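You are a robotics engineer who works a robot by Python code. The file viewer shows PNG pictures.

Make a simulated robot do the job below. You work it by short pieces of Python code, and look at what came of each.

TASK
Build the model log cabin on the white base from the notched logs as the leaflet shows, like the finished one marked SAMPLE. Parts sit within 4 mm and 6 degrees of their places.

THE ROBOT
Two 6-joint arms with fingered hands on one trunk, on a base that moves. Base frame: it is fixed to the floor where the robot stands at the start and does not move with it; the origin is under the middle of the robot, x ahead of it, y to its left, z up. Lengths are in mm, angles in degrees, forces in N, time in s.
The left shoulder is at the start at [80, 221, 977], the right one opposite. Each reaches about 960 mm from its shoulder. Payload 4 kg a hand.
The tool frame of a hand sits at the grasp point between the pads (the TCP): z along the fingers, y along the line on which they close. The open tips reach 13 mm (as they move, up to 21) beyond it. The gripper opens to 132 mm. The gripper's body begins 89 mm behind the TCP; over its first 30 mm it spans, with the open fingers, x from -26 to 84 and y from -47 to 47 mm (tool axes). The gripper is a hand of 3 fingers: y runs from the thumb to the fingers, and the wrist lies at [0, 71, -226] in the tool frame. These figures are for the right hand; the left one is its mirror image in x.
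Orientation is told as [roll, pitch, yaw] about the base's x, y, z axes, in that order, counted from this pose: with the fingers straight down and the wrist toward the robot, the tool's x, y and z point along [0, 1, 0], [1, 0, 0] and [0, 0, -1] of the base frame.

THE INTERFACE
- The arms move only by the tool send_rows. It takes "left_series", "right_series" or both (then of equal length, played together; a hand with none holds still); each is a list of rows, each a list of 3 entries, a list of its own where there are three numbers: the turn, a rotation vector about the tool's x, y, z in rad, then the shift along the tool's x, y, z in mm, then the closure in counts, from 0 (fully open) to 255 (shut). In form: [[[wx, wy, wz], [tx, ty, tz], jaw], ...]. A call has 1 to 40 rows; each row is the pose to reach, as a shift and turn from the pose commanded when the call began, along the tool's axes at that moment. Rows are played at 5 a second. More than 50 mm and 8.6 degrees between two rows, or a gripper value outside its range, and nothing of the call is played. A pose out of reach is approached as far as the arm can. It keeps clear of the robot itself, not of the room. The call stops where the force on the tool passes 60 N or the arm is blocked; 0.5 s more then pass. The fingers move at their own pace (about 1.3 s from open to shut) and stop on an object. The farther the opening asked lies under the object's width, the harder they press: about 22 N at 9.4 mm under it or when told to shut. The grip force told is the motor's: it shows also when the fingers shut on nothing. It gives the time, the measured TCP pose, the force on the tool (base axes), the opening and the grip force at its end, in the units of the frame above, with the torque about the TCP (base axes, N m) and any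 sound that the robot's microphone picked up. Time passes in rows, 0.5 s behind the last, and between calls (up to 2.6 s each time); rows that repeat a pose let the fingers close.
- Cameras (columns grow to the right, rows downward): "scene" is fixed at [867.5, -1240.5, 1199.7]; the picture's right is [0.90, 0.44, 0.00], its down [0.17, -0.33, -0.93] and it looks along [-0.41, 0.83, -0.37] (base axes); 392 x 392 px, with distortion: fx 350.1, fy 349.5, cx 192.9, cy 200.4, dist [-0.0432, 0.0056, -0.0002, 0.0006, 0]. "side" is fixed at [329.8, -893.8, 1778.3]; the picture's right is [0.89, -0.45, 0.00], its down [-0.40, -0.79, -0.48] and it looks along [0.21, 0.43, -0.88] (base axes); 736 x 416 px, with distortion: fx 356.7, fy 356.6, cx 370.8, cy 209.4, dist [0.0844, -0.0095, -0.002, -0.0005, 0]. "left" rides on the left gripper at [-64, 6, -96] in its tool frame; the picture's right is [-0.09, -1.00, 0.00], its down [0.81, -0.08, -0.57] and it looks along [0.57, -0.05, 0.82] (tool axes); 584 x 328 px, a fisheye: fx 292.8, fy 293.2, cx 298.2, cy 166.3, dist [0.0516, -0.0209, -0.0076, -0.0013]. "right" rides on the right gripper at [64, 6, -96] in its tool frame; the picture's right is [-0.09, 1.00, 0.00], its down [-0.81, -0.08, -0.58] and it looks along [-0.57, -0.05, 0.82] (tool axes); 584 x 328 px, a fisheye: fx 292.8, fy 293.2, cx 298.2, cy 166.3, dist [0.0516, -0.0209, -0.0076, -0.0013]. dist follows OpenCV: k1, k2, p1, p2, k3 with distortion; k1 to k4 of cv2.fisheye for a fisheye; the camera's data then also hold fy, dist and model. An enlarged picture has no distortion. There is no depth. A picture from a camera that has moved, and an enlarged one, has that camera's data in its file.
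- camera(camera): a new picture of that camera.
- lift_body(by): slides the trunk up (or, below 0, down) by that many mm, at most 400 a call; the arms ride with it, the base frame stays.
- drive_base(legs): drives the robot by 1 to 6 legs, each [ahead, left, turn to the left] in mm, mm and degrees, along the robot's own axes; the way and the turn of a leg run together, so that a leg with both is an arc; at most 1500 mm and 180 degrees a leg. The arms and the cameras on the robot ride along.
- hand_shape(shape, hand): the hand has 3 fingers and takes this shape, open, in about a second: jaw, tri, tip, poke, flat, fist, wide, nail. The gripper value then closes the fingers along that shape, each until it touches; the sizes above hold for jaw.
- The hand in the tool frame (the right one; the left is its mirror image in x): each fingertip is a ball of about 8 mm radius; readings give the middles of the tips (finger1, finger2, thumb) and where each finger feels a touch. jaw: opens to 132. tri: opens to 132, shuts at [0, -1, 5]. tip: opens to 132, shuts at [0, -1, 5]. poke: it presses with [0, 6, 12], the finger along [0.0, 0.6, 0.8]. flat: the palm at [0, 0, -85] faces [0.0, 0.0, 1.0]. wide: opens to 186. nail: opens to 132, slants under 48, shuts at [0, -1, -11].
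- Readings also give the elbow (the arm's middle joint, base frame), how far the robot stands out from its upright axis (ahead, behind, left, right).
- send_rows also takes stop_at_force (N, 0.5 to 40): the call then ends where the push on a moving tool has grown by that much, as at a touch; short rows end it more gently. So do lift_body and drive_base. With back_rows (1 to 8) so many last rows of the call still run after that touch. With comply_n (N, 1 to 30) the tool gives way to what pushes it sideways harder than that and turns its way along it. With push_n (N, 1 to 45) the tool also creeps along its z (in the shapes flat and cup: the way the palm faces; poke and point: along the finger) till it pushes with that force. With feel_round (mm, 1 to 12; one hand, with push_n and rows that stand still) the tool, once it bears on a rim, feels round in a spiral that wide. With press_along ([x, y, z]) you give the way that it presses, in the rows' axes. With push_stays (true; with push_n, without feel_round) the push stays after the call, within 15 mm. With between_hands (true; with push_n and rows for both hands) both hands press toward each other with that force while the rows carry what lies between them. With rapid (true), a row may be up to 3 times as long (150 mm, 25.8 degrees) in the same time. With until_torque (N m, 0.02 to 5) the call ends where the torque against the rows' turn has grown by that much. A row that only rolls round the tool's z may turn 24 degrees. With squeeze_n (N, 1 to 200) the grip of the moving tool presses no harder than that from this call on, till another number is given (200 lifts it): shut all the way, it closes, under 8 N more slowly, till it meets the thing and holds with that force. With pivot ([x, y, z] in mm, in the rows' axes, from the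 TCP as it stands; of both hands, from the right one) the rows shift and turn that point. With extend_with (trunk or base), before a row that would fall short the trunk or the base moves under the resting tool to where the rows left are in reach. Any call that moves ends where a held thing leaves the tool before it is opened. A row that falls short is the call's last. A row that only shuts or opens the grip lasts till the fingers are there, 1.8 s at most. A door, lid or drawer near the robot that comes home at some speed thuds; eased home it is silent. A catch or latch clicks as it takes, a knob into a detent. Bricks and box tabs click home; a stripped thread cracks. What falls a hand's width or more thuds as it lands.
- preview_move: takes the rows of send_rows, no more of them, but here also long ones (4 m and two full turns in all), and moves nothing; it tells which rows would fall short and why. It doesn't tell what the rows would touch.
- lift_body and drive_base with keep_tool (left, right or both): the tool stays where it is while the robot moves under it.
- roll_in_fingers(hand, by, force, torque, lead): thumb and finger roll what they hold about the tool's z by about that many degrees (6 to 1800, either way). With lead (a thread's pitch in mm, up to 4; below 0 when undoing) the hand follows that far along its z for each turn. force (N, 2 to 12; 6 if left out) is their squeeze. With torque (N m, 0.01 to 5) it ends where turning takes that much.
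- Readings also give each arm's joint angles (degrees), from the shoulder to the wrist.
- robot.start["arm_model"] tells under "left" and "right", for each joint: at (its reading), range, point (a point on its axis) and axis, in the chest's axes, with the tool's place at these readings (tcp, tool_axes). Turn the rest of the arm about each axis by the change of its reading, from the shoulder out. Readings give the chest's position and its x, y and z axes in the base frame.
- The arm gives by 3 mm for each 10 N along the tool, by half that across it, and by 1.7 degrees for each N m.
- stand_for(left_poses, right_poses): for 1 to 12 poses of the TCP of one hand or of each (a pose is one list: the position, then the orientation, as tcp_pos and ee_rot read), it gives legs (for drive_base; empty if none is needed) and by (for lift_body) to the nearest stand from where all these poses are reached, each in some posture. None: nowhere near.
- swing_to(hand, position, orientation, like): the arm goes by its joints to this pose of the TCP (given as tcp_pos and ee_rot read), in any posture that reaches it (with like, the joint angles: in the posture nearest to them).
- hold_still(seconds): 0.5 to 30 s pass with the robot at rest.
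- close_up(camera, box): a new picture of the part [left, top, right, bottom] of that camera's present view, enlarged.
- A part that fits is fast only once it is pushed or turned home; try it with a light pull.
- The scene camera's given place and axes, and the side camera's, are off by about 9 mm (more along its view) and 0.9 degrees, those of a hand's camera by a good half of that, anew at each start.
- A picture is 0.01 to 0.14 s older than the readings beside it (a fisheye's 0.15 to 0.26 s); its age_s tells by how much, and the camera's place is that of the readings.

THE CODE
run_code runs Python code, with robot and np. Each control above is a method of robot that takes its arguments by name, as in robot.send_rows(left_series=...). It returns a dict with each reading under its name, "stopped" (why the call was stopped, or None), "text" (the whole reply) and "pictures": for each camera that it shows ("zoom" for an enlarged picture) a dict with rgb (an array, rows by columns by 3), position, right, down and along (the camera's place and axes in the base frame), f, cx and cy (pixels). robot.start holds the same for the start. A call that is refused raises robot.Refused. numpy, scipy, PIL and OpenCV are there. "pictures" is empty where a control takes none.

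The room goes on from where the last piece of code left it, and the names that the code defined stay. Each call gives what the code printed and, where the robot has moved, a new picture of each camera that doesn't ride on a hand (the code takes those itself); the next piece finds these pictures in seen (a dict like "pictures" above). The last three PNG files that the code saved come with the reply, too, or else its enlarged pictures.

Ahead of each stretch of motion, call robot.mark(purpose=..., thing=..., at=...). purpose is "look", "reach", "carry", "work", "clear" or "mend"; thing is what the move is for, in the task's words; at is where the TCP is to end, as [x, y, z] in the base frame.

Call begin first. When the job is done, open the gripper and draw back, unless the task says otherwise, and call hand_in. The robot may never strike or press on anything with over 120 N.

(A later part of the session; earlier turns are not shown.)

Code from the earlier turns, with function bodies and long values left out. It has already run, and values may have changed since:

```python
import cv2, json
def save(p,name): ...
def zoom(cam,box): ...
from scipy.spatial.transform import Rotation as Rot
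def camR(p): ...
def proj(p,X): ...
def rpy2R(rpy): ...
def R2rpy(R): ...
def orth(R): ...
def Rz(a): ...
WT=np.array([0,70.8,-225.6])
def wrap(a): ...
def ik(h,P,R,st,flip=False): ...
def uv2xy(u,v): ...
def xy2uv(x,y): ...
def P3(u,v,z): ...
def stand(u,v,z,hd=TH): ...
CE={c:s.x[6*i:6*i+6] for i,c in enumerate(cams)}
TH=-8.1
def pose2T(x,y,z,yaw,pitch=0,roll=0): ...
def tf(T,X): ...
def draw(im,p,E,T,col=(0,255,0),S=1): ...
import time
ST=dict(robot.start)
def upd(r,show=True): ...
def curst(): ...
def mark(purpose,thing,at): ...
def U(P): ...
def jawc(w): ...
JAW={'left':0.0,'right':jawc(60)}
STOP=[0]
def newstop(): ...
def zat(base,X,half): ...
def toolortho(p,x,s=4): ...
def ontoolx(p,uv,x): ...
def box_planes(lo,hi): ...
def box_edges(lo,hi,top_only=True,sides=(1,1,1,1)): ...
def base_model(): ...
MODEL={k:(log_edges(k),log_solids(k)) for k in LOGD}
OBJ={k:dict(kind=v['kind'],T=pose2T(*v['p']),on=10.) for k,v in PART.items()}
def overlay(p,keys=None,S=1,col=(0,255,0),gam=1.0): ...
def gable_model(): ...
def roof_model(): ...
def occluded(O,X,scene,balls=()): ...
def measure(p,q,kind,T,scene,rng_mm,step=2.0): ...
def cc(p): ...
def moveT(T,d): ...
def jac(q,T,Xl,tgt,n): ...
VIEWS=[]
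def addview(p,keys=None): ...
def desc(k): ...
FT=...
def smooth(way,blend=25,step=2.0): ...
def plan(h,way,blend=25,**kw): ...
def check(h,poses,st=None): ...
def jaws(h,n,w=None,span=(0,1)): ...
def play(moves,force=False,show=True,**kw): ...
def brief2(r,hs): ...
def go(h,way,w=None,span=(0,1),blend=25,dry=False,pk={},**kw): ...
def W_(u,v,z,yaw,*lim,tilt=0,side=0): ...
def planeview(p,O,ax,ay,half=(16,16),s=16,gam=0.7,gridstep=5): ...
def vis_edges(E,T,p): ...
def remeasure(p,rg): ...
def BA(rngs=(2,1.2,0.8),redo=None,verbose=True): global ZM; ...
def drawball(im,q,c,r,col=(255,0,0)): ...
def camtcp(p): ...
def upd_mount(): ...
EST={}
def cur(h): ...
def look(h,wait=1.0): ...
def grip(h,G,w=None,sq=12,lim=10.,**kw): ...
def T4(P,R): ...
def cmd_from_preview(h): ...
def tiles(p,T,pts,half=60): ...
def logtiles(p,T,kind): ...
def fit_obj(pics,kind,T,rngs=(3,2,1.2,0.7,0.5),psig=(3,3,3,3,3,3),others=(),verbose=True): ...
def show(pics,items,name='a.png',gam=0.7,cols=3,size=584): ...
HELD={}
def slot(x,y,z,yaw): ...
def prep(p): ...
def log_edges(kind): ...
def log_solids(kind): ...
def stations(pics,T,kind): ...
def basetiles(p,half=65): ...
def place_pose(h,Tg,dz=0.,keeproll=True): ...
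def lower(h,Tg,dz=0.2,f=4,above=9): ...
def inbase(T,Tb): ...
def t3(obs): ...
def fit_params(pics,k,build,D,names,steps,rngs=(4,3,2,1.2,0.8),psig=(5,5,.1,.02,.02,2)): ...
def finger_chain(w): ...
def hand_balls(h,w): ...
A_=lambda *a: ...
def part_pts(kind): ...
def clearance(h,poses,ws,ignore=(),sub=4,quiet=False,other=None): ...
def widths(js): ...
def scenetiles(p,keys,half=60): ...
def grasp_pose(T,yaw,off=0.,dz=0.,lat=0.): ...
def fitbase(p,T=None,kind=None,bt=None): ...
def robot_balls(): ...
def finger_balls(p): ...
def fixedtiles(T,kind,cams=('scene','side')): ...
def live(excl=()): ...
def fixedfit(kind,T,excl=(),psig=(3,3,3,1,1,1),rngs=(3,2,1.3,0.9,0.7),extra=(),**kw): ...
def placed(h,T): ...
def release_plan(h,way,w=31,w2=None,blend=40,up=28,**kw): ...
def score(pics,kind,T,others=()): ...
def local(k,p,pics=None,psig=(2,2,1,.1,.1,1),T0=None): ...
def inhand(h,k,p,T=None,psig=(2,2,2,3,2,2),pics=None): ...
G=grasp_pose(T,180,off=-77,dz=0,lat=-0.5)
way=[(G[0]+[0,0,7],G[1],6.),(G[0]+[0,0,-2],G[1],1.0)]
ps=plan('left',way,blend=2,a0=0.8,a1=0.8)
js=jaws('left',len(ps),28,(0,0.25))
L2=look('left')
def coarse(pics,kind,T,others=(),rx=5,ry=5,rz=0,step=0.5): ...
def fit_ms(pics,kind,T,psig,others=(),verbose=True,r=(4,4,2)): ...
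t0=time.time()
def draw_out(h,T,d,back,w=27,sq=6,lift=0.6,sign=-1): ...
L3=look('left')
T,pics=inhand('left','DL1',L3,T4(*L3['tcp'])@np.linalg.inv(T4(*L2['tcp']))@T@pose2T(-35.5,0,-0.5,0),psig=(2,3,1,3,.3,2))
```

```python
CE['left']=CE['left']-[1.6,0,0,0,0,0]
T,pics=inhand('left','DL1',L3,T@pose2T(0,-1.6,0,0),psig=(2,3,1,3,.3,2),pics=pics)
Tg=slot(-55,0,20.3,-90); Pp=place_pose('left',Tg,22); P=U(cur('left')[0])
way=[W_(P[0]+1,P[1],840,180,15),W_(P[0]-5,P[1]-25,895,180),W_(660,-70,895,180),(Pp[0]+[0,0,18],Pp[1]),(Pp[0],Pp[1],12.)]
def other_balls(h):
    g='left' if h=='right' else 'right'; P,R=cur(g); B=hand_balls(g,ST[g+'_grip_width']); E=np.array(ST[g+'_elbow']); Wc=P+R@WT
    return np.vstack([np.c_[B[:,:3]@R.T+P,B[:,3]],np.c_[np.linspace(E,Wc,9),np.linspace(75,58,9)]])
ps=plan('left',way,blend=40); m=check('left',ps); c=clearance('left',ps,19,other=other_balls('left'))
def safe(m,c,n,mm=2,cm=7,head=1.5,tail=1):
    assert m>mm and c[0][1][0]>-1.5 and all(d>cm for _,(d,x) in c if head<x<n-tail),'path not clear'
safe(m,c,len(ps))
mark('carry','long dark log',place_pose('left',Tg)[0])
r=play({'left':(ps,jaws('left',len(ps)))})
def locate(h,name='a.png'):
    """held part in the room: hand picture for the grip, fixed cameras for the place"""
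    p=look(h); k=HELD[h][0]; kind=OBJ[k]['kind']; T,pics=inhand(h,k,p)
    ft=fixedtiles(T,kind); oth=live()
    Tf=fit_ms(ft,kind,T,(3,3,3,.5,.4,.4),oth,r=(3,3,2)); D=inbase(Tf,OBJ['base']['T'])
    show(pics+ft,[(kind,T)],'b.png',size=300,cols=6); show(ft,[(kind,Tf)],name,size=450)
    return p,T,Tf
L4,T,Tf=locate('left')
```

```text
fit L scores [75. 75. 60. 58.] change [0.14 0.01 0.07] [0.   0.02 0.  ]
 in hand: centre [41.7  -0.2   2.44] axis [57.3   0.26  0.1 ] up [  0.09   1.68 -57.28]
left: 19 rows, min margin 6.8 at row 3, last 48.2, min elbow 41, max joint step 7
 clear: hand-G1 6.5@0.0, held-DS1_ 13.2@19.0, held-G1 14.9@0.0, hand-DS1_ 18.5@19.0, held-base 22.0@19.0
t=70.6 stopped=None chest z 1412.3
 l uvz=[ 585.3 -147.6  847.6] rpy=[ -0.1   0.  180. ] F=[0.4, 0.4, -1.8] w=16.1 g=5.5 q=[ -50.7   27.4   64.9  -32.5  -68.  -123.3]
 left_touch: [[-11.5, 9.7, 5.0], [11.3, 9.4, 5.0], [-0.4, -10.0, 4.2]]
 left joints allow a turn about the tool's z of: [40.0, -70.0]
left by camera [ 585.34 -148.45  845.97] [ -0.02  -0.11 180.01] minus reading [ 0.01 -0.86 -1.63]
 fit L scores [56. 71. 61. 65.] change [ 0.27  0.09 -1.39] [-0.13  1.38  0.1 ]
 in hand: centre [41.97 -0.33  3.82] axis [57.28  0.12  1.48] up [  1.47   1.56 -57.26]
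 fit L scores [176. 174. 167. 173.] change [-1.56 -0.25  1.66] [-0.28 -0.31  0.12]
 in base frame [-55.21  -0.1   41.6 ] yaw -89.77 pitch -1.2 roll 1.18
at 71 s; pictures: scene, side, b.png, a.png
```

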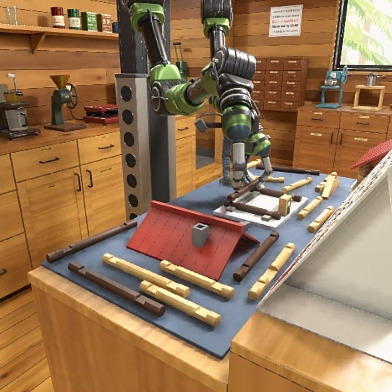

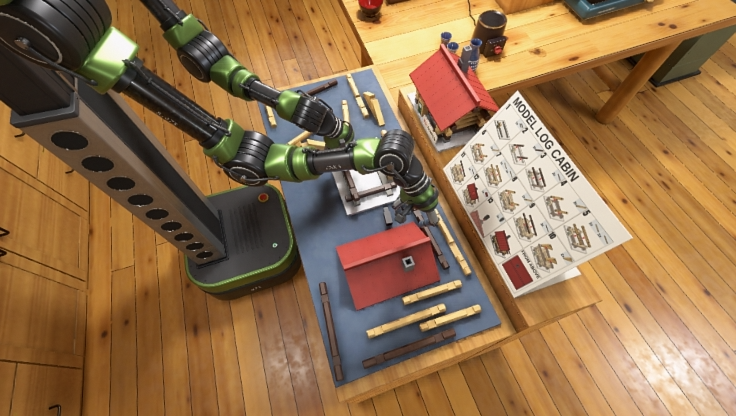

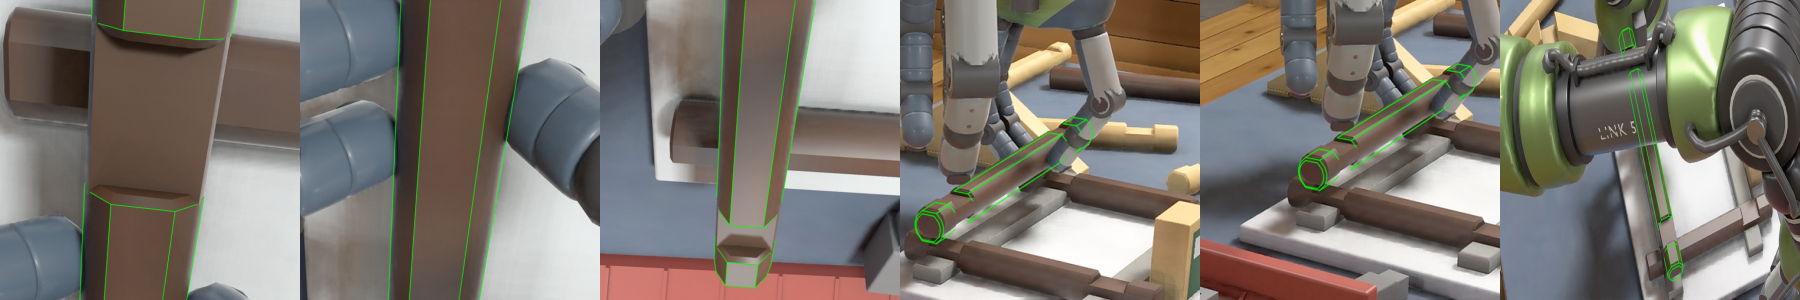

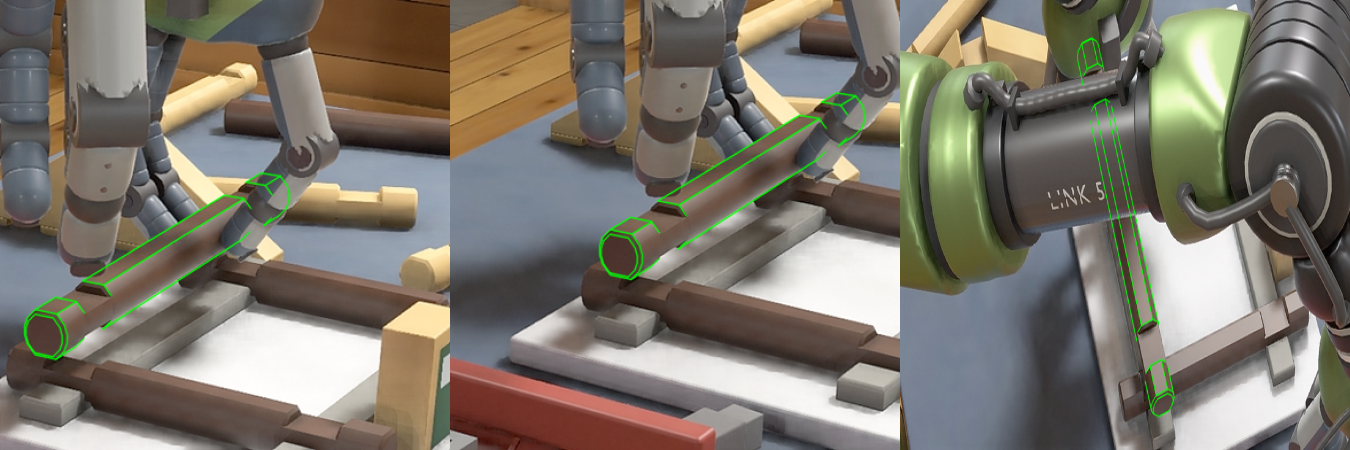

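```python
def build_cab():
    Tb=OBJ['base']['T']; E=list(MODEL['base'][0]); S=list(MODEL['base'][1])
    for k,o in OBJ.items():
        if k.endswith('_'):
            D=np.linalg.inv(Tb)@o['T']; Rr=D[:3,:3]
            E+=[(tf(D,e[0]),tf(D,e[1]),Rr@e[2],Rr@e[3])+tuple(e[4:]) for e in MODEL[o['kind']][0]]
            S+=[[(Rr@n,c+(Rr@n)@D[:3,3]) for n,c in s] for s in MODEL[o['kind']][1]]
    MODEL['cab']=(E,S)
def cabfit(p,pics,held=()):
    build_cab(); Tb=OBJ['base']['T']; zt=max([(np.linalg.inv(Tb)@o['T'])[2,3] for k,o in OBJ.items() if k.endswith('_')])
    bt=tiles(p,Tb,[(55,80,zt),(-55,80,zt),(55,-80,zt),(-55,-80,zt),(0,80,zt),(0,-80,zt),(55,0,zt),(-55,0,zt)],70)
    oth=[(o['kind'],o['T']) for j,o in OBJ.items() if j!='base' and not j.endswith('_') and o.get('live',True)]+list(held)
    allp=list(pics)+bt; Tc=coarse(allp,'cab',Tb,oth,3,3,2.25,0.75)
    return fit_obj(allp,'cab',Tc,rngs=(1.5,1.0,0.7,0.6),psig=(2,2,2,.2,.2,.3),others=oth),allp
def locate(h,p=None,name='a.png'):
    p=p or look(h); k=HELD[h][0]; kind=OBJ[k]['kind']; T,pics=inhand(h,k,p)
    Tc,allp=cabfit(p,pics,[(kind,T)]); print(' hand camera:',end=''); D1=inbase(T,Tc)
    ft=fixedtiles(T,kind); Tf=fit_ms(ft,kind,OBJ['base']['T']@D1,(3,3,3,.5,.4,.4),live(),r=(2,2,1.5)); print(' fixed cameras:',end=''); D2=inbase(Tf,OBJ['base']['T'])
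    D=D1.copy(); D[:3,3]=(D1[:3,3]+D2[:3,3])/2
    ims=[]
    for q,it in [(q,[(kind,T),('cab',Tc)]) for q in pics]+[(q,[(kind,Tf)]) for q in ft]:
        im=np.clip(255*(q['rgb']/255.)**0.7,0,255).astype(np.uint8)
        for i,(kk,TT) in enumerate(it):
            if i==0: draw(im,cc(q),MODEL[kk][0],TT)
            else:
                m=measure(q,cc(q),kk,TT,it,0.6)
                if m is not None:
                    for uv in proj(cc(q),tf(TT,m[0])): cv2.circle(im,(int(uv[0]*16),int(uv[1]*16)),24,(255,0,255),-1,cv2.LINE_AA,4)
        ims.append(cv2.resize(im,(300,300),interpolation=cv2.INTER_AREA))
    save(np.hstack(ims[:6]),name)
    return dict(p=p,T=T,D=D,gap=np.linalg.norm((D1-D2)[:2,3]),Tb=T@np.linalg.inv(D))
def seat(h,LC,x,y,z,yaw,dz=0.0,**kw):
    assert LC['gap']<1.6,'cameras disagree'
    D=LC['D']; a=np.degrees(np.arctan2(D[1,0],D[0,0])); assert abs(wrap(a-yaw))<10
    return lower(h,LC['Tb']@pose2T(x,y,z,yaw,0,0 if D[2,2]>0 else 180),dz=dz,**kw)
LC=locate('left',L4); print(LC['gap'])
r=seat('left',LC,-55,0,20.3,-90)
LC=locate('left')
```

```text
fit L scores [72. 72. 60. 64.] change [-0.03 -0.   -0.  ] [-0.01  0.05  0.  ]
 in hand: centre [41.95 -0.33  3.82] axis [57.28  0.11  1.53] up [  1.53   1.55 -57.26]
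 fit cab n 387 med 0.1 change [-0.11 -0.05 -0.88 -0.21  0.03  0.01] sd [0.03 0.04 0.04 0.02 0.04 0.02]
 hand camera: in base frame [-55.58  -0.18  43.01] yaw -89.9 pitch -1.78 roll 1.47
 fit L scores [174. 174. 166. 173.] change [-0.04  0.36 -1.39] [-0.31 -0.55  0.12]
 fixed cameras: in base frame [-55.18  -0.1   41.63] yaw -89.79 pitch -1.22 roll 1.17
0.40123923376983384
left: 8 rows, min margin 48.4 at row 0, last 51.7, min elbow 59, max joint step 1
goal [ 585.8 -148.3  822.7]
t=72.4 stopped=None chest z 1412.4
 l uvz=[ 585.2 -147.9  824.2] rpy=[  1.8  -0.1 180. ] F=[-0.1, 0.9, 2.4] w=16.8 g=5.5 q=[ -50.2   26.7   62.2  -32.3  -63.6 -121. ]
 left_touch: [[-12.5, 10.0, 4.8], [11.6, 9.1, 4.7], [0.2, -9.5, 3.8]]
 left joints allow a turn about the tool's z of: [40.0, -70.0]
left by camera [ 586.47 -147.77  823.61] [  1.78  -0.09 180.01] minus reading [ 1.29  0.15 -0.59]
 fit L scores [74. 74. 63. 64.] change [-0.1   0.38  0.14] [-1.    0.03  0.22]
 in hand: centre [41.85 -0.71  3.67] axis [57.28 -0.11  1.56] up [  1.56   0.54 -57.28]
 fit cab n 414 med 0.09 change [ 0.09  0.02 -0.81 -0.05 -0.15 -0.1 ] sd [0.03 0.03 0.04 0.02 0.03 0.02]
 hand camera: in base frame [-54.92  -4.02  21.08] yaw -89.55 pitch 0.14 roll 0.32
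 fit L scores [193. 193. 191. 193.] change [-4.07 -0.26 -0.82] [-0.65  0.16 -0.18]
 fixed cameras: in base frame [-55.21   0.04  20.25] yaw -89.74 pitch -0.02 roll -0.32
at 72 s; pictures: scene, side, a.png
```

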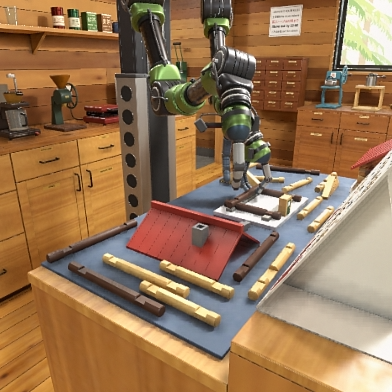

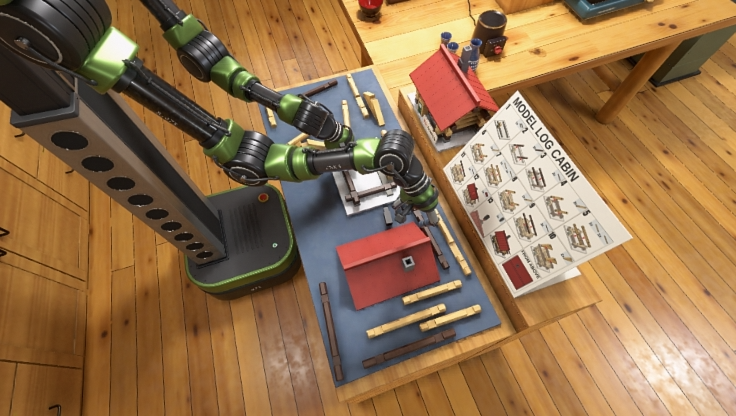

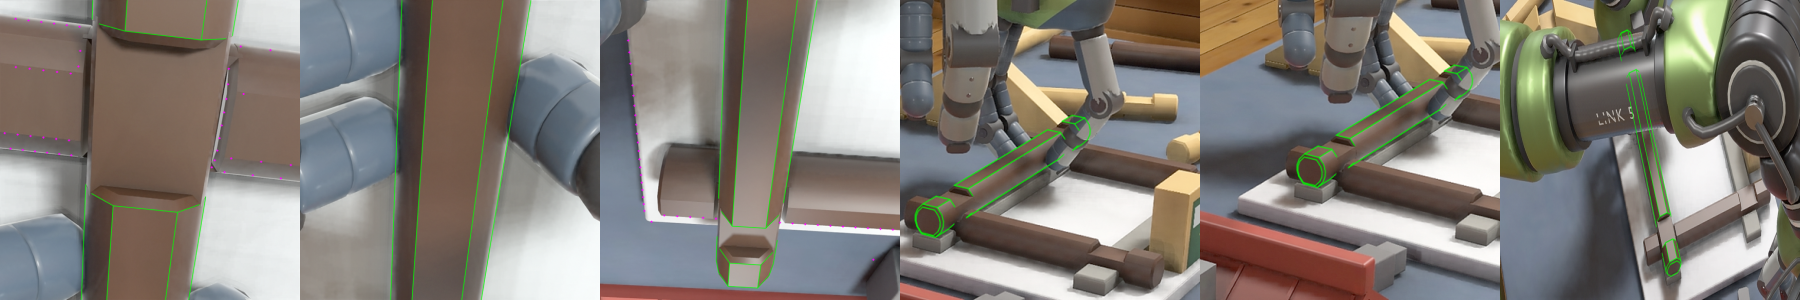

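```python
def cabfit(p,pics,held=()):
    build_cab(); Tb=OBJ['base']['T']; zt=max([(np.linalg.inv(Tb)@o['T'])[2,3] for k,o in OBJ.items() if k.endswith('_')])
    bt=tiles(p,Tb,[(55,80,zt),(-55,80,zt),(55,-80,zt),(-55,-80,zt),(0,80,zt),(0,-80,zt),(55,0,zt),(-55,0,zt)],70)
    oth=[(o['kind'],o['T']) for j,o in OBJ.items() if j!='base' and not j.endswith('_') and o.get('live',True)]+list(held)
    allp=list(pics)+bt; c=[]
    for t,rg in((Tb,(2.5,1.5,1,0.6)),(coarse(allp,'cab',Tb,oth,2.25,2.25,1.2,0.75),(1.5,1,0.6)),(HINT[0],(1.5,1,0.6))):
        c.append(fit_obj(allp,'cab',t,rngs=rg,psig=(2,2,2,.15,.15,.25),others=oth,verbose=False))
    sc=[score(allp,'cab',t,oth) for t in c]; T=c[int(np.argmax(sc))]; print(' cabin fit',np.round(sc),(np.linalg.inv(Tb)@T)[:3,3])
    return T,allp
HINT=[None]
def locate(h,p=None,name='a.png'):
    p=p or look(h); k=HELD[h][0]; kind=OBJ[k]['kind']; T,pics=inhand(h,k,p)
    ft=fixedtiles(T,kind); Tf=fit_ms(ft,kind,T,(3,3,3,.5,.4,.4),live(),r=(3.5,3.5,2.3)); print(' fixed cameras:',end=''); D2=inbase(Tf,OBJ['base']['T'])
    HINT[0]=moveT(OBJ['base']['T'],np.r_[T[:3,3]-Tf[:3,3],0,0,0])
    Tc,allp=cabfit(p,pics,[(kind,T)]); print(' hand camera:',end=''); D1=inbase(T,Tc)
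    D=D1.copy(); D[:3,3]=(D1[:3,3]+D2[:3,3])/2; D[2,3]=0.25*D1[2,3]+0.75*D2[2,3]
    D[:3,:3]=orth(D1[:3,:3]+D2[:3,:3])
    ims=[]
    for q,it in [(q,[(kind,T),('cab',Tc)]) for q in pics]+[(q,[(kind,Tf)]) for q in ft]:
        im=np.clip(255*(q['rgb']/255.)**0.7,0,255).astype(np.uint8)
        for i,(kk,TT) in enumerate(it):
            if i==0: draw(im,cc(q),MODEL[kk][0],TT)
            else:
                m=measure(q,cc(q),kk,TT,it,0.6)
                if m is not None:
                    for uv in proj(cc(q),tf(TT,m[0])): cv2.circle(im,(int(uv[0]*16),int(uv[1]*16)),30,(255,0,255),-1,cv2.LINE_AA,4)
        ims.append(cv2.resize(im,(300,300),interpolation=cv2.INTER_AREA))
    save(np.hstack(ims[:6]),name)
    return dict(p=p,T=T,D=D,D1=D1,D2=D2,gap=np.linalg.norm((D1-D2)[:2,3]),Tb=T@np.linalg.inv(D))
LC=locate('left',LC['p'])
placed('left',slot(-55.2,0.0,20.25,-89.8))
psL,jsL=release_plan('left',[W_(615,-40,915,-160),W_(630,40,930,-125)]); check('left',psL); clearance('left',psL,widths(jsL),other=other_balls('left'))
for v in (64,-50,-150,-250,-350):
    s_=stand(85,v,1412); print(v,ik('left',*psL[-1],s_)[0],ik('right',*cur('right'),s_)[0])
```

```text
fit L scores [75. 75. 62. 65.] change [-0.02 -0.03  0.01] [ 0.01  0.06 -0.02]
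 in hand: centre [41.83 -0.68  3.66] axis [57.28 -0.09  1.61] up [  1.62   0.55 -57.27]
 fit L scores [193. 192. 190. 193.] change [-0.92 -1.75  1.26] [-0.73  0.18 -0.07]
 fixed cameras: in base frame [-55.18   0.04  20.26] yaw -89.75 pitch -0.03 roll -0.24
 cabin fit [181. 168. 180.] [ 0.8  0.6 -0.9]
 hand camera: in base frame [-54.19  -1.52  19.91] yaw -89.6 pitch 0.05 roll 0.53
left: 16 rows, min margin 11.0 at row 15, last 11.0, min elbow 59, max joint step 7
 clear: hand-DL1_ 3.8@0.0, hand-DS1_ 5.6@0.0, hand-base 6.0@0.0
64 [ -35.9   24.4   83.6  -41.5 -103.8 -101.6] [  29.    28.5   81.8  -15.6  -73.6 -157. ]
-50 [ -24.5   15.8   96.4  -39.8 -100.  -112.7] [  17.5   21.9   92.4  -22.   -80.7 -148. ]
-150 [ -12.5   11.3  102.6  -36.3  -94.5 -122.6] [   6.1   19.1   96.6  -27.8  -86.4 -139.1]
-250 [   0.7   10.   104.3  -31.2  -88.2 -132.8] [  -5.8   19.2   96.4  -33.1  -91.8 -129.9]
-350 [  13.7   12.   101.7  -25.   -82.  -143. ] [ -17.1   22.3   91.7  -37.2  -96.4 -120.5]
at 72 s; pictures: a.png
```

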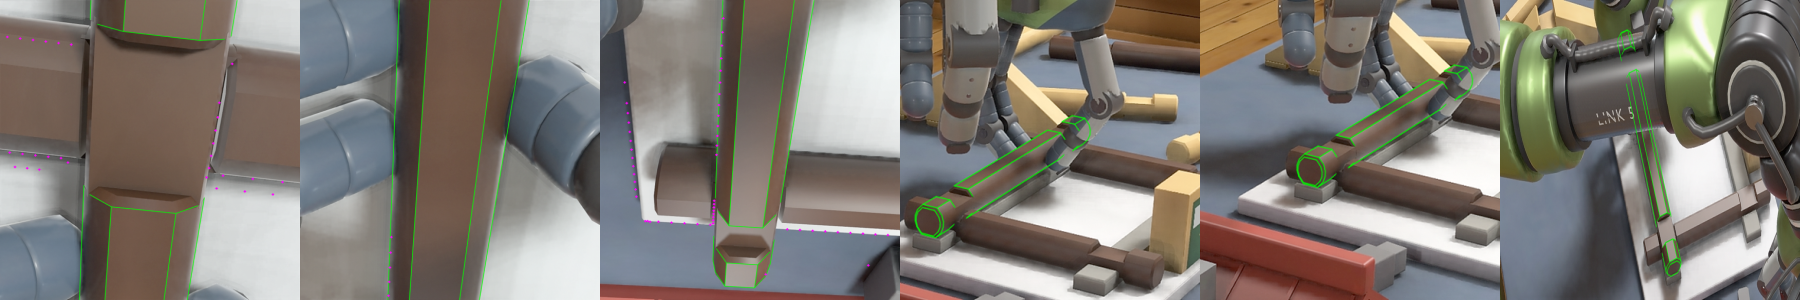

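```python
for k in('DS1_','DS2_','DL1_'): print(k,end=''); inbase(OBJ[k]['T'],OBJ['base']['T'])
OBJ['DS1_']['T']=slot(0.4,79.8,10.3,0); OBJ['DS2_']['T']=slot(0.3,-80.4,10.3,0)
for k in('DS1_','DS2_','DL1_'): OBJ[k]['skip']=True
for p in VIEWS: p['M']=[m for m in p['M'] if not m[1].endswith('_')]
def placed(h,T):
    k=HELD.pop(h)[0]; OBJ[k+'_']=dict(kind=OBJ[k]['kind'],T=T.copy(),on=None,skip=True)
HINT[0]=OBJ['base']['T']; Tc,_=cabfit(LC['p'],[]); inbase(LC['T'],Tc)
mark('clear','long dark log',psL[-1][0])
r=play({'left':(psL,jsL)})
if not r['stopped']:
    x,y,hd,_=curst(); d=Rz(-hd)@np.r_[uv2xy(85,-350)-[x,y],0]; leg=[float(d[0]),float(d[1]),0.0]; print(leg)
    mark('reach','long dark log',P3(752,-388,803))
    r=upd(robot.drive_base(legs=[leg],keep_tool='both')); newstop(); print(xy2uv(*curst()[:2]))
```

```text
DS1_ in base frame [-1.05 74.81  8.58] yaw 0.1 pitch 0.0 roll 0.02
DS2_ in base frame [  -7.29 -141.83   -1.17] yaw 3.63 pitch 0.01 roll -0.02
DL1_ in base frame [-55.2    0.    20.25] yaw -89.8 pitch -0.0 roll 0.0
 cabin fit [398. 444. 170.] [ 1.8 -1.6 -2. ]
 in base frame [-55.2    0.7   21.03] yaw -89.7 pitch 0.07 roll 0.43
t=76.9 stopped=None chest z 1413.4
 l uvz=[629.6  41.4 930.1] rpy=[   0.3   -0.2 -125.4] F=[-0.3, -0.5, -0.4] w=30.5 g=0.2 q=[ -34.9   22.2   87.   -41.3 -104.1 -102.6]
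 left joints allow a turn about the tool's z of: [70.0, -20.0]
[-0.2970989037191905, -413.6518646024444, 0.0]
t=85.5 stopped=None
 l uvz=[629.1  44.1 930.4] rpy=[   0.3   -0.3 -125.5] F=[0.4, -0.1, -0.6] w=30.5 g=0.0 q=[  16.    11.1  103.   -23.7  -81.6 -144.6]
 r uvz=[ 688.1 -466.1  960. ] rpy=[  0.2  -0.1 128. ] F=[-0.4, 0.3, 0.6] w=30.7 g=0.0 q=[ -18.8   22.6   91.5  -37.5  -96.7 -119.9]
 chest [36.6, -359.1, 1414.3] base [32.2, -360.1, -8.6]
[  82.6 -352. ]
at 86 s; pictures: scene, side, 434_zoom.png, 435_zoom.png, 436_zoom.png
```

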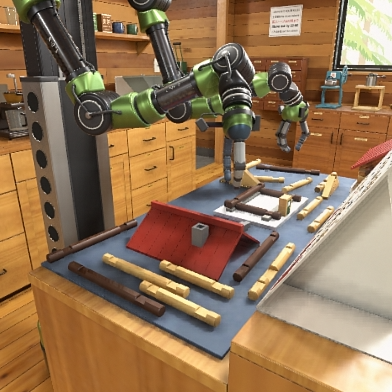

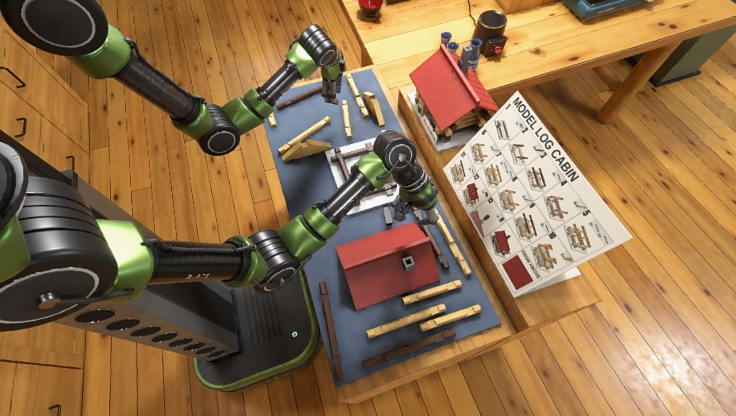

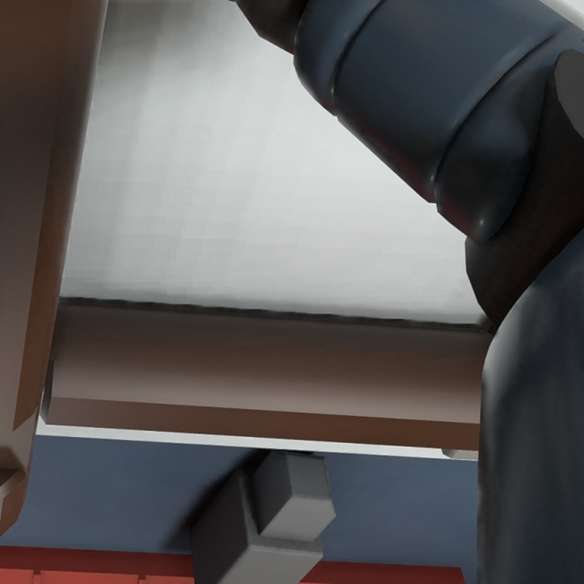

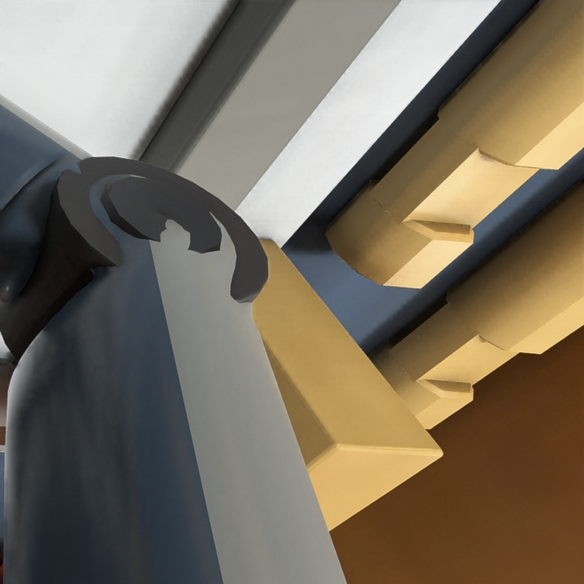

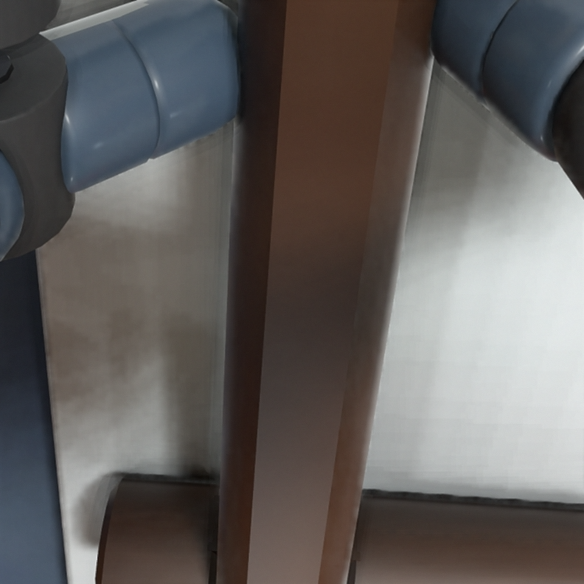

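```python
def blank(): save(np.zeros((8,8,3),np.uint8),'a.png')
T=OBJ['DL2']['T']; print(desc('DL2'),desc('roof'),desc('W2'))
for off in(-45,-74,-78,-82):
    G=grasp_pose(T,180,off=off,dz=2.6,lat=-1); print(off,U(G[0]),end=''); 
    sv=EST.get('right'); EST['right']=(STOP[0],G[0]+[0,0,20],G[1]); clearance('right',[G],27); EST.pop('right')
def approach(h,G,via=(),w=32,up=26,blend=50,extra=None,**kw):
    way=list(via)+[(G[0]+[0,0,up+22],G[1]),(G[0]+[0,0,up],G[1],12.)]
    ps=plan(h,way,blend=blend); m=check(h,ps); js=jaws(h,len(ps),w,(0,0.7)); c=clearance(h,ps,widths(js),other=other_balls(h)); safe(m,c,len(ps),**kw)
    return ps,js
G=grasp_pose(T,180,off=-80,dz=2.6,lat=-1)
ps,js=approach('right',G,[W_(740,-405,905,172)],w=30.7)
r=play({'right':(ps,js)})
H=look('right'); T,pics=local('DL2',H); print('log in tool',(np.linalg.inv(T4(*H['tcp']))@T)[:3,3])
save(overlay(H,['DL2','W2','roof','base'],S=1.5),'a.png')
```

```text
[ 756.1 -466.6  800.2  -86.9] [ 604.9 -505.4  790.2    0.3] [ 808.2 -501.7  800.2  -87.5]
-45 [ 753.7 -421.7  802.8] clear: hand-roof -9.4@0.8, hand-DL2 2.9@1.0, hand-W2 3.0@1.0, hand-room 27.4@1.0
-74 [ 752.1 -392.7  802.8] clear: hand-roof -3.5@1.0, hand-DL2 2.9@1.0, hand-W2 3.3@1.0, hand-room 28.7@1.0
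-78 [ 751.9 -388.7  802.8] clear: hand-roof -0.1@1.0, hand-DL2 2.9@1.0, hand-W2 3.3@1.0, hand-room 28.9@1.0
-82 [ 751.7 -384.7  802.8] clear: hand-DL2 2.9@1.0, hand-W2 3.4@1.0, hand-roof 4.2@1.0, hand-room 29.0@1.0
right: 14 rows, min margin 12.6 at row 9, last 13.3, min elbow 59, max joint step 7
 clear: hand-DL2 14.4@14.0, hand-W2 18.5@14.0, hand-roof 20.0@14.0
t=89.4 stopped=None chest z 1414.3
 r uvz=[ 752.4 -386.9  829.1] rpy=[ -0.2   0.  183. ] F=[-0.5, 1.1, 0.0] w=30.8 g=0.0 q=[ -19.4   27.3   61.9  -13.3  -50.8 -158.8]
 right joints allow a turn about the tool's z of: [80.0, 0.0]
right by camera [ 751.99 -387.81  828.6 ] [ -0.17   0.05 182.97] minus reading [-0.43 -0.87 -0.5 ]
 fit L scores [56. 45. 45. 26.] change [ 3.38 -0.79 -0.57] [-0.01  0.   -0.02]
log in tool [82.4  0.8 28.7]
at 89 s; pictures: scene, side, a.png
```

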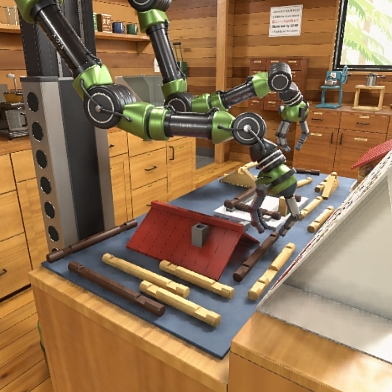

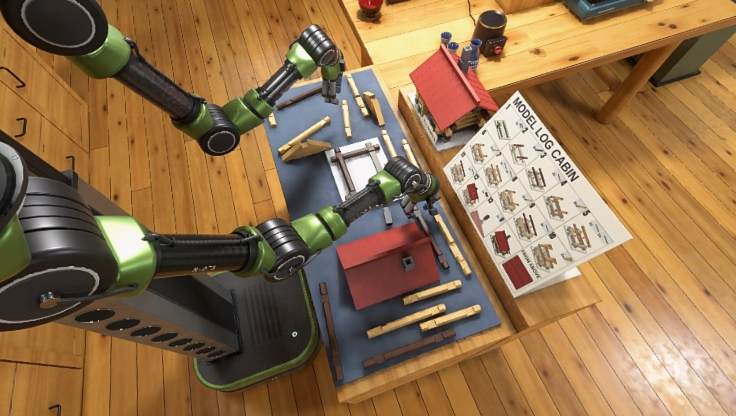

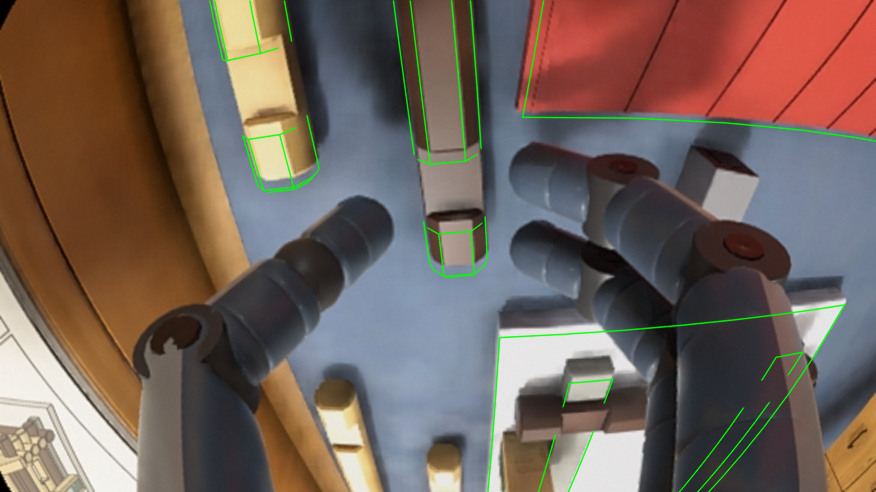

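```python
OFF=[np.eye(4)]
def fixpic(p):
    if p['cam'] in('left','right'):
        O=OFF[0]; p['position']=tf(O,p['position'])
        for a in('right','down','along'): p[a]=O[:3,:3]@p[a]
    return p
def zsnap(base,box):
    p=zoom(base['cam'],[float(b) for b in box])
    for k in('cam','stop','tcp','tips'):
        if k in base: p[k]=base[k]
    if base['cam'] in('left','right'):
        for a in('position','right','down','along'): p[a]=base[a]
    return p
def reading(h): return tf(OFF[0],np.array(ST[h+'_tcp_pos'],float)),OFF[0][:3,:3]@rpy2R(ST[h+'_ee_rot'])
def cur(h):
    if h in EST and EST[h][0]==STOP[0]: return EST[h][1],EST[h][2]
    return reading(h)
def look(h,wait=1.0):
    time.sleep(wait)
    p=robot.camera(camera=h)['pictures'][h]; p['cam']=h; p['stop']=STOP[0]; p['tips']=np.array(ST[h+'_fingertips']); fixpic(p)
    P,R=reading(h); p['tcp']=camtcp(p); EST[h]=(STOP[0],)+p['tcp']
    with np.printoptions(precision=1): print(h,'by camera',U(p['tcp'][0]),R2rpy(p['tcp'][1])-[0,0,TH],'minus reading',U(p['tcp'][0]-P))
    return p
def worldfit(p,pics=None,r=(5,5,2),maxd=330,excl=()):
    """how the map lies in this stop's pictures; returns the transform map -> picture frame"""
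    C0=T4(cur(p['cam'])[0],Rz(TH)); E=[];S=[]
    for k,o in OBJ.items():
        if o.get('live',True) and k not in excl and np.linalg.norm(o['T'][:3,3]-C0[:3,3])<maxd:
            D=np.linalg.inv(C0)@o['T']; Rr=D[:3,:3]
            E+=[(tf(D,e[0]),tf(D,e[1]),Rr@e[2],Rr@e[3])+tuple(e[4:]) for e in MODEL[o['kind']][0]]
            S+=[[(Rr@n,c+(Rr@n)@D[:3,3]) for n,c in s] for s in MODEL[o['kind']][1]]
    MODEL['world']=(E,S); pics=pics or [zsnap(p,[x,y,x+164,y+164]) for y in(0,164) for x in(90,230,370)]
    held=[(OBJ[HELD[h][0]]['kind'],T4(*cur(h))@HELD[h][1]) for h in HELD]
    Tc=coarse(pics,'world',C0,held,*r,step=0.7); T=fit_obj(pics,'world',Tc,rngs=(1.5,1,0.7,0.6),psig=(2,2,2,.15,.15,.3),others=held,verbose=False)
    D=np.linalg.inv(C0)@T
    with np.printoptions(precision=2): print(' map seen shifted by (u,v,z)',D[:3,3],np.degrees(Rot.from_matrix(D[:3,:3]).as_rotvec()),'score',round(score(pics,'world',T,held)))
    return T@np.linalg.inv(C0),D[:3,3]
Wr,dr=worldfit(H); Lp=look('left',0); Wl,dl=worldfit(Lp,maxd=420); blank()
```

```text
map seen shifted by (u,v,z) [-0.51 -3.16 -1.03] [-0.05  0.1  -0.05] score 667
left by camera [628.9  45.3 930.3] [   0.2   -0.3 -125.5] minus reading [-0.2  1.4  0. ]
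 map seen shifted by (u,v,z) [ 0.38  0.6  -0.37] [-0.05  0.03 -0.  ] score 752
at 89 s; pictures: a.png
```

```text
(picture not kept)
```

```python
def descend(h,G,w=28,f=6):
    way=[(G[0]+[0,0,8],G[1],6.),(G[0],G[1],3.)]
    ps=plan(h,way,blend=3,a0=0.8,a1=0.45); check(h,ps); js=jaws(h,len(ps),w,(0,0.35)) if abs(w-132*(1-JAW[h]/255))>=3 else jaws(h,len(ps))
    return ps,js
def draw_rows(G,a,back,w=27):
    P0_,R=G; f=[0.12,0.38,0.68,0.92,1.0]
    ps=[(P0_,R)]+[(P0_+a*x,R) for x in f]+[(P0_+a,R)]*2+[(P0_+a-back*x,R) for x in f]+[(P0_+a-back,R)]*2
    return ps,[255.]*7+[jawc(w)]*7+[255.]
G=grasp_pose(T,180,off=-82,dz=2.9,lat=-1)
ps,js=descend('right',G,27.5)
r=play({'right':(ps,js)},stop_at_force=5)
H=look('right'); Tl,pics=local('DL2',H,T0=T); X=np.linalg.inv(T4(*H['tcp']))@Tl; print('log in tool',X[:3,3],(X@[-82,0,0,1])[:3])
show(pics,[('L',Tl)],size=300)
```

```text
right: 8 rows, min margin 13.4 at row 0, last 14.8, min elbow 54, max joint step 1
t=91.4 stopped=None chest z 1414.3
 r uvz=[ 752.3 -387.6  802.8] rpy=[  0.    0.1 183.4] F=[0.3, 1.3, 1.2] w=27.1 g=0.1 q=[ -19.4   28.1   56.3  -13.9  -46.2 -158. ]
 right_touch: [[17.8, 21.7, 8.3], None, None]
 right joints allow a turn about the tool's z of: [60.0, -10.0]
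right by camera [ 751.9 -386.9  804.6] [ -0.1   0.  183.4] minus reading [-0.4  0.7  1.8]
 fit L scores [47. 27. 42. 26.] change [-2.3   0.61  1.22] [ 0.   -0.    0.03]
log in tool [80.9  0.8  3.6] [-1.1  0.3  3.7]
at 91 s; pictures: scene, side, a.png
```

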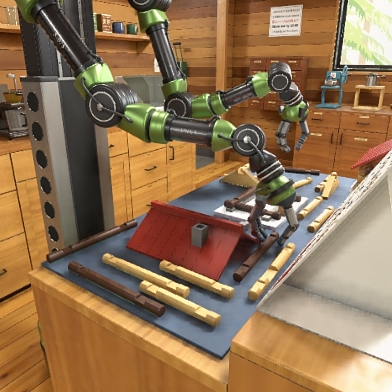

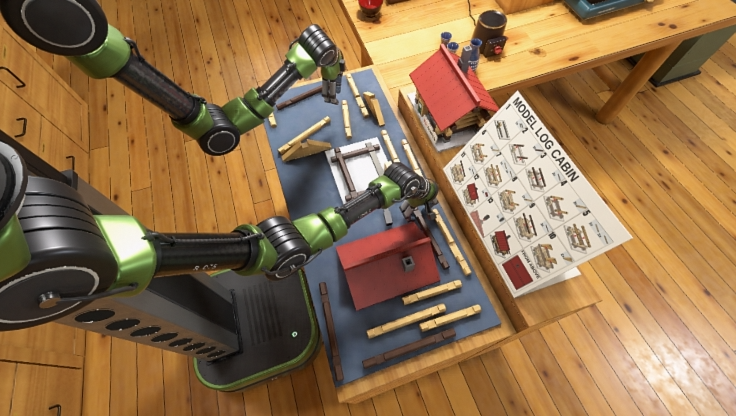

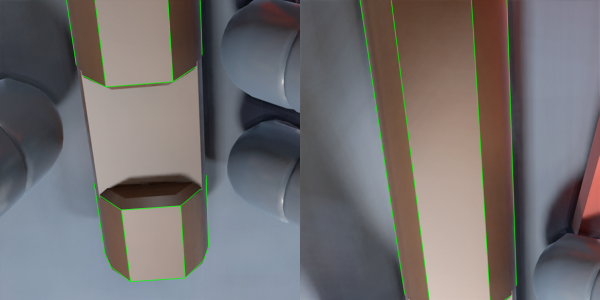

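```python
P,R=cur('right'); ax_=-Tl[:3,0]; G=(P+ax_*1.5+[0,0,-0.6],R)
ps,js=draw_rows(G,ax_*39+P3(2,0,0),ax_*38.5)
ps=[G]+ps; js=[JAW['right']]+js
mark('work','long dark log',G[0]+ax_*39)
r=play({'right':(ps,js)},squeeze_n=6)
H2_=look('right'); OBJ['DL2']['live']=False
T,pics=inhand('right','DL2',H2_,T4(*H2_['tcp'])@X@pose2T(-38.5+1.5,0,0.6,0),psig=(2,3,1,3,.3,2))
Tg=slot(55,0,20.3,-90); Pp=place_pose('right',Tg,22); P=U(cur('right')[0]); print(U(Pp[0]))
way=[W_(P[0]+2,P[1]+2,835,183,15),W_(P[0]-2,P[1]+25,890,182),W_(697,-170,892,180),(Pp[0]+[0,0,14],Pp[1]),(Pp[0],Pp[1],12.)]
ps=plan('right',way,blend=25); m=check('right',ps); c=clearance('right',ps,19,other=other_balls('right'))
show(pics,[('L',T)],size=300)
```

```text
t=96.6 stopped=None chest z 1414.4
 r uvz=[ 754.4 -385.7  802.5] rpy=[  0.1   0.3 183.5] F=[0.6, -0.3, 2.8] w=15.6 g=6.3 q=[ -19.5   28.6   55.5  -14.3  -45.8 -157.7]
 left_mean force: [-0.3, -0.31, -0.07]
 right_mean force: [0.32, 0.14, 2.41]
 right_touch: [[11.5, 9.3, 4.9], [-11.6, 10.6, 7.0], [0.1, -15.9, 9.8]]
 right joints allow a turn about the tool's z of: [60.0, -10.0]
right by camera [ 753.8 -386.1  803.1] [  0.    0.1 183.4] minus reading [-0.6 -0.4  0.6]
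 fit L scores [51. 51. 50. 51.] change [3.22 0.69 0.47] [-0.    0.15  0.03]
 in hand: centre [47.17 -0.1   2.6 ] axis [57.3   0.32  0.06] up [  0.06  -0.05 -57.3 ]
[ 695.4 -142.1  847. ]
right: 15 rows, min margin -99.0 at row 13, last -99.0, min elbow 0, max joint step 12
 clear: held-base 0.4@11.5, hand-W2 3.5@0.0, hand-roof 5.6@0.0, held-DS1_ 11.5@15.0, held-DS2_ 11.5@15.0
at 97 s; pictures: scene, side, a.png
```

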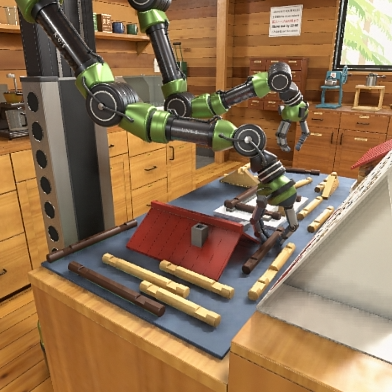

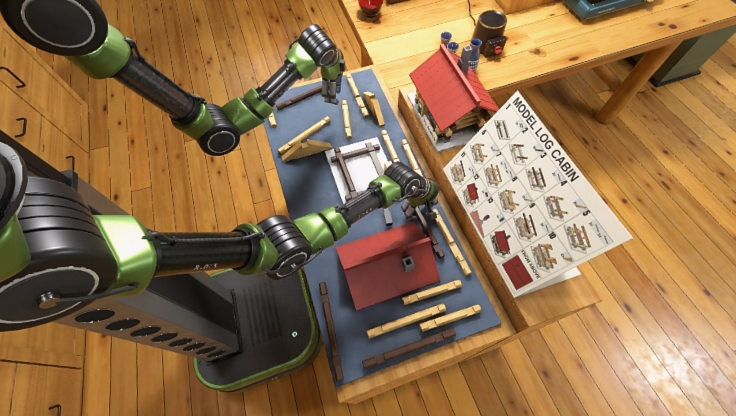

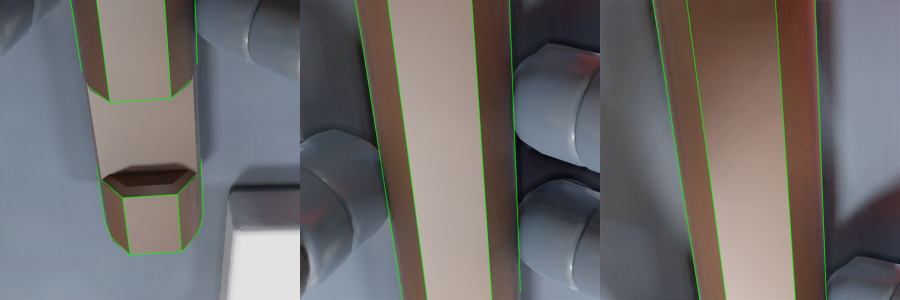

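```python
DR=dict(x0=67.,x1=90.,y0=-55.,y1=-16.,z=53.)
def door_model(): return box_edges((DR['x0'],DR['y0'],12),(DR['x1'],DR['y1'],DR['z']),top_only=False),[box_planes((DR['x0']+.3,DR['y0']+.3,0),(DR['x1']-.3,DR['y1']-.3,DR['z']-.3))]
E_,S_=base_model(); MODEL['base']=(E_,S_[:-1]); MODEL['door']=door_model()
OBJ['door']=dict(kind='door',T=OBJ['base']['T'].copy(),on=None,skip=True)
dp=[p for p in FT]; 
for k in('DS1_','DS2_','DL1_'): OBJ[k]['live']=False
fit_params(dp,'door',door_model,DR,['x0','x1','y0','y1','z'],[3]*5,rngs=(3,2,1.5,1,0.8),psig=(.001,)*6)
for k in('DS1_','DS2_','DL1_'): OBJ[k]['live']=True
Td=OBJ['base']['T']; sb=dict(robot.start['pictures']['scene']); sb.update(cam='scene',stop=0)
pz=[zat(H2_,tf(Td,[78,-40,30]),60)]+[p for p in FT if (lambda uv: 30<uv[0]<p['rgb'].shape[1]-30 and 30<uv[1]<p['rgb'].shape[0]-30)(proj(cc(p),tf(Td,[78,-36,30])))]
ims=[]
for p in pz:
    if p is None: continue
    im=p['rgb'].copy(); draw(im,cc(p),MODEL['door'][0],Td); u,v=proj(cc(p),tf(Td,[78,-36,30])).astype(int); s=90 if p['cam']!='right' else 280
    ims.append(cv2.resize(cv2.getRectSubPix(im,(2*s,2*s),(float(u),float(v))),(400,400),interpolation=cv2.INTER_CUBIC))
save(np.hstack(ims[:4]),'a.png')
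```

```text
door [ 640.6 -189.   802.2   -0.2] {'x0': np.float64(68.1), 'x1': np.float64(89.6), 'y0': np.float64(-53.6), 'y1': np.float64(-16.3), 'z': np.float64(52.2)} med px 0.18
at 97 s; pictures: a.png
```

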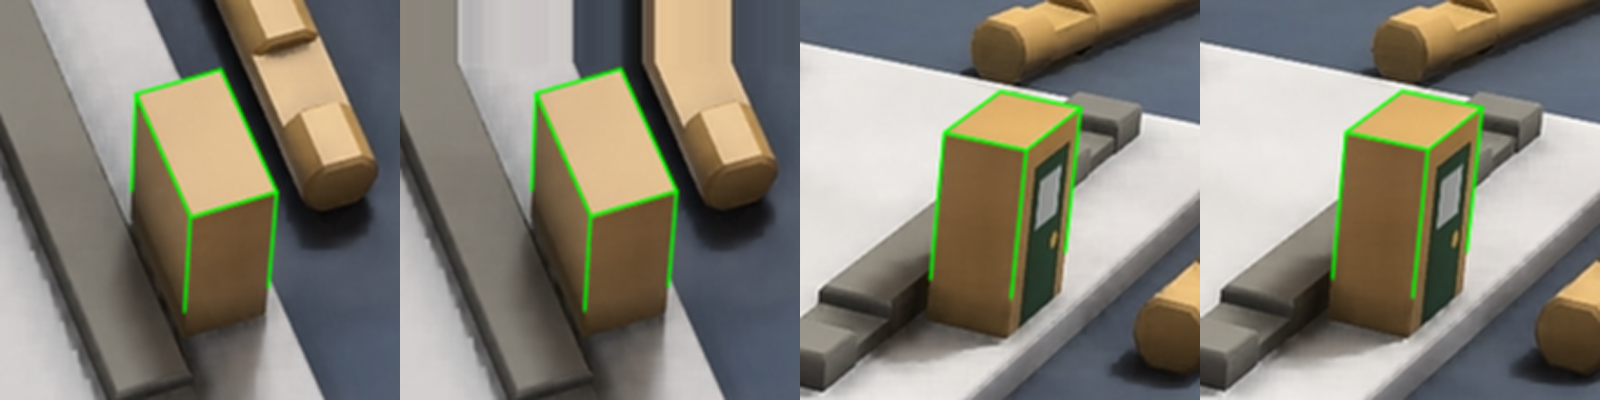

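```python
Tg=slot(52,0,20.3,-90); Pp=place_pose('right',Tg,97); P=U(cur('right')[0])
way=[W_(P[0]+1,P[1]+2,835,183,15),W_(P[0]-4,P[1]+30,900,182),Pp]
ps=plan('right',way,blend=40); m=check('right',ps); c=clearance('right',ps,19,other=other_balls('right')); safe(m,c,len(ps))
print('left hand after sinking',U(cur('left')[0])-[0,0,73]); clearance('left',[(cur('left')[0]-[0,0,73],cur('left')[1])],31)
mark('carry','long dark log',place_pose('right',slot(55,0,20.3,-90))[0])
r=play({'right':(ps,jaws('right',len(ps)))})
def trunk(by,hs=('left','right'),**kw):
    r=upd(robot.lift_body(by=float(by),**kw),False); newstop(); brief2(r,hs); return r
if not r['stopped']: r=trunk(-73)
LC=locate('right')
```

```text
right: 14 rows, min margin 13.7 at row 3, last 41.4, min elbow 47, max joint step 6
 clear: hand-W2 3.5@0.0, hand-roof 5.6@0.0, held-base 10.2@0.8, hand-other 10.6@14.0, held-roof 14.5@5.5
left hand after sinking [628.8  44.2 857.5]
 clear: 
t=99.9 stopped=None chest z 1414.0
 r uvz=[ 692.1 -141.8  920.4] rpy=[  0.3   0.  180.2] F=[0.8, -0.2, -0.3] w=17.9 g=5.7 q=[ -43.5   43.    50.4  -29.2  -64.9 -131.2]
 right_touch: [[11.6, 8.9, 5.3], [-11.7, 9.4, 4.2], [0.0, -11.0, 4.1]]
 right joints allow a turn about the tool's z of: [30.0, -30.0]
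t=101.4 stopped=None chest z 1341.6
 l uvz=[628.5  44.4 857.8] rpy=[   0.4   -0.3 -125.5] F=[-0.5, -0.6, -0.3] w=30.5 g=0.0 q=[  15.8   11.1  103.1  -23.8  -81.7 -144.5]
 r uvz=[ 692.3 -142.   847. ] rpy=[  0.3   0.  180.2] F=[0.5, 0.5, -0.1] w=17.9 g=6.4 q=[ -43.5   43.    50.3  -29.2  -64.9 -131.3]
 right_touch: [[11.9, 8.6, 5.4], [-10.5, 9.2, 4.8], [-0.5, -11.2, 3.8]]
right by camera [ 693.2 -141.8  847.3] [  0.3   0.1 180.3] minus reading [0.9 0.2 0.3]
 fit L scores [50. 50. 50. 49.] change [-0.62 -0.02 -1.19] [ 1.15  1.81 -0.06]
 in hand: centre [46.55 -0.08  3.79] axis [57.27  0.37  1.87] up [  1.86   1.1  -57.26]
 fit L scores [218. 220. 219. 219.] change [-1.   -0.74  0.38] [-0.1  -0.05 -0.02]
 fixed cameras: in base frame [52.19  1.9  41.92] yaw -89.88 pitch -1.52 roll 1.09
 cabin fit [175. 160. 164.] [-0.  -0.8 -0.6]
 hand camera: in base frame [53.09  1.46 41.98] yaw -90.05 pitch -1.67 roll 1.03
at 101 s; pictures: scene, side, a.png
```

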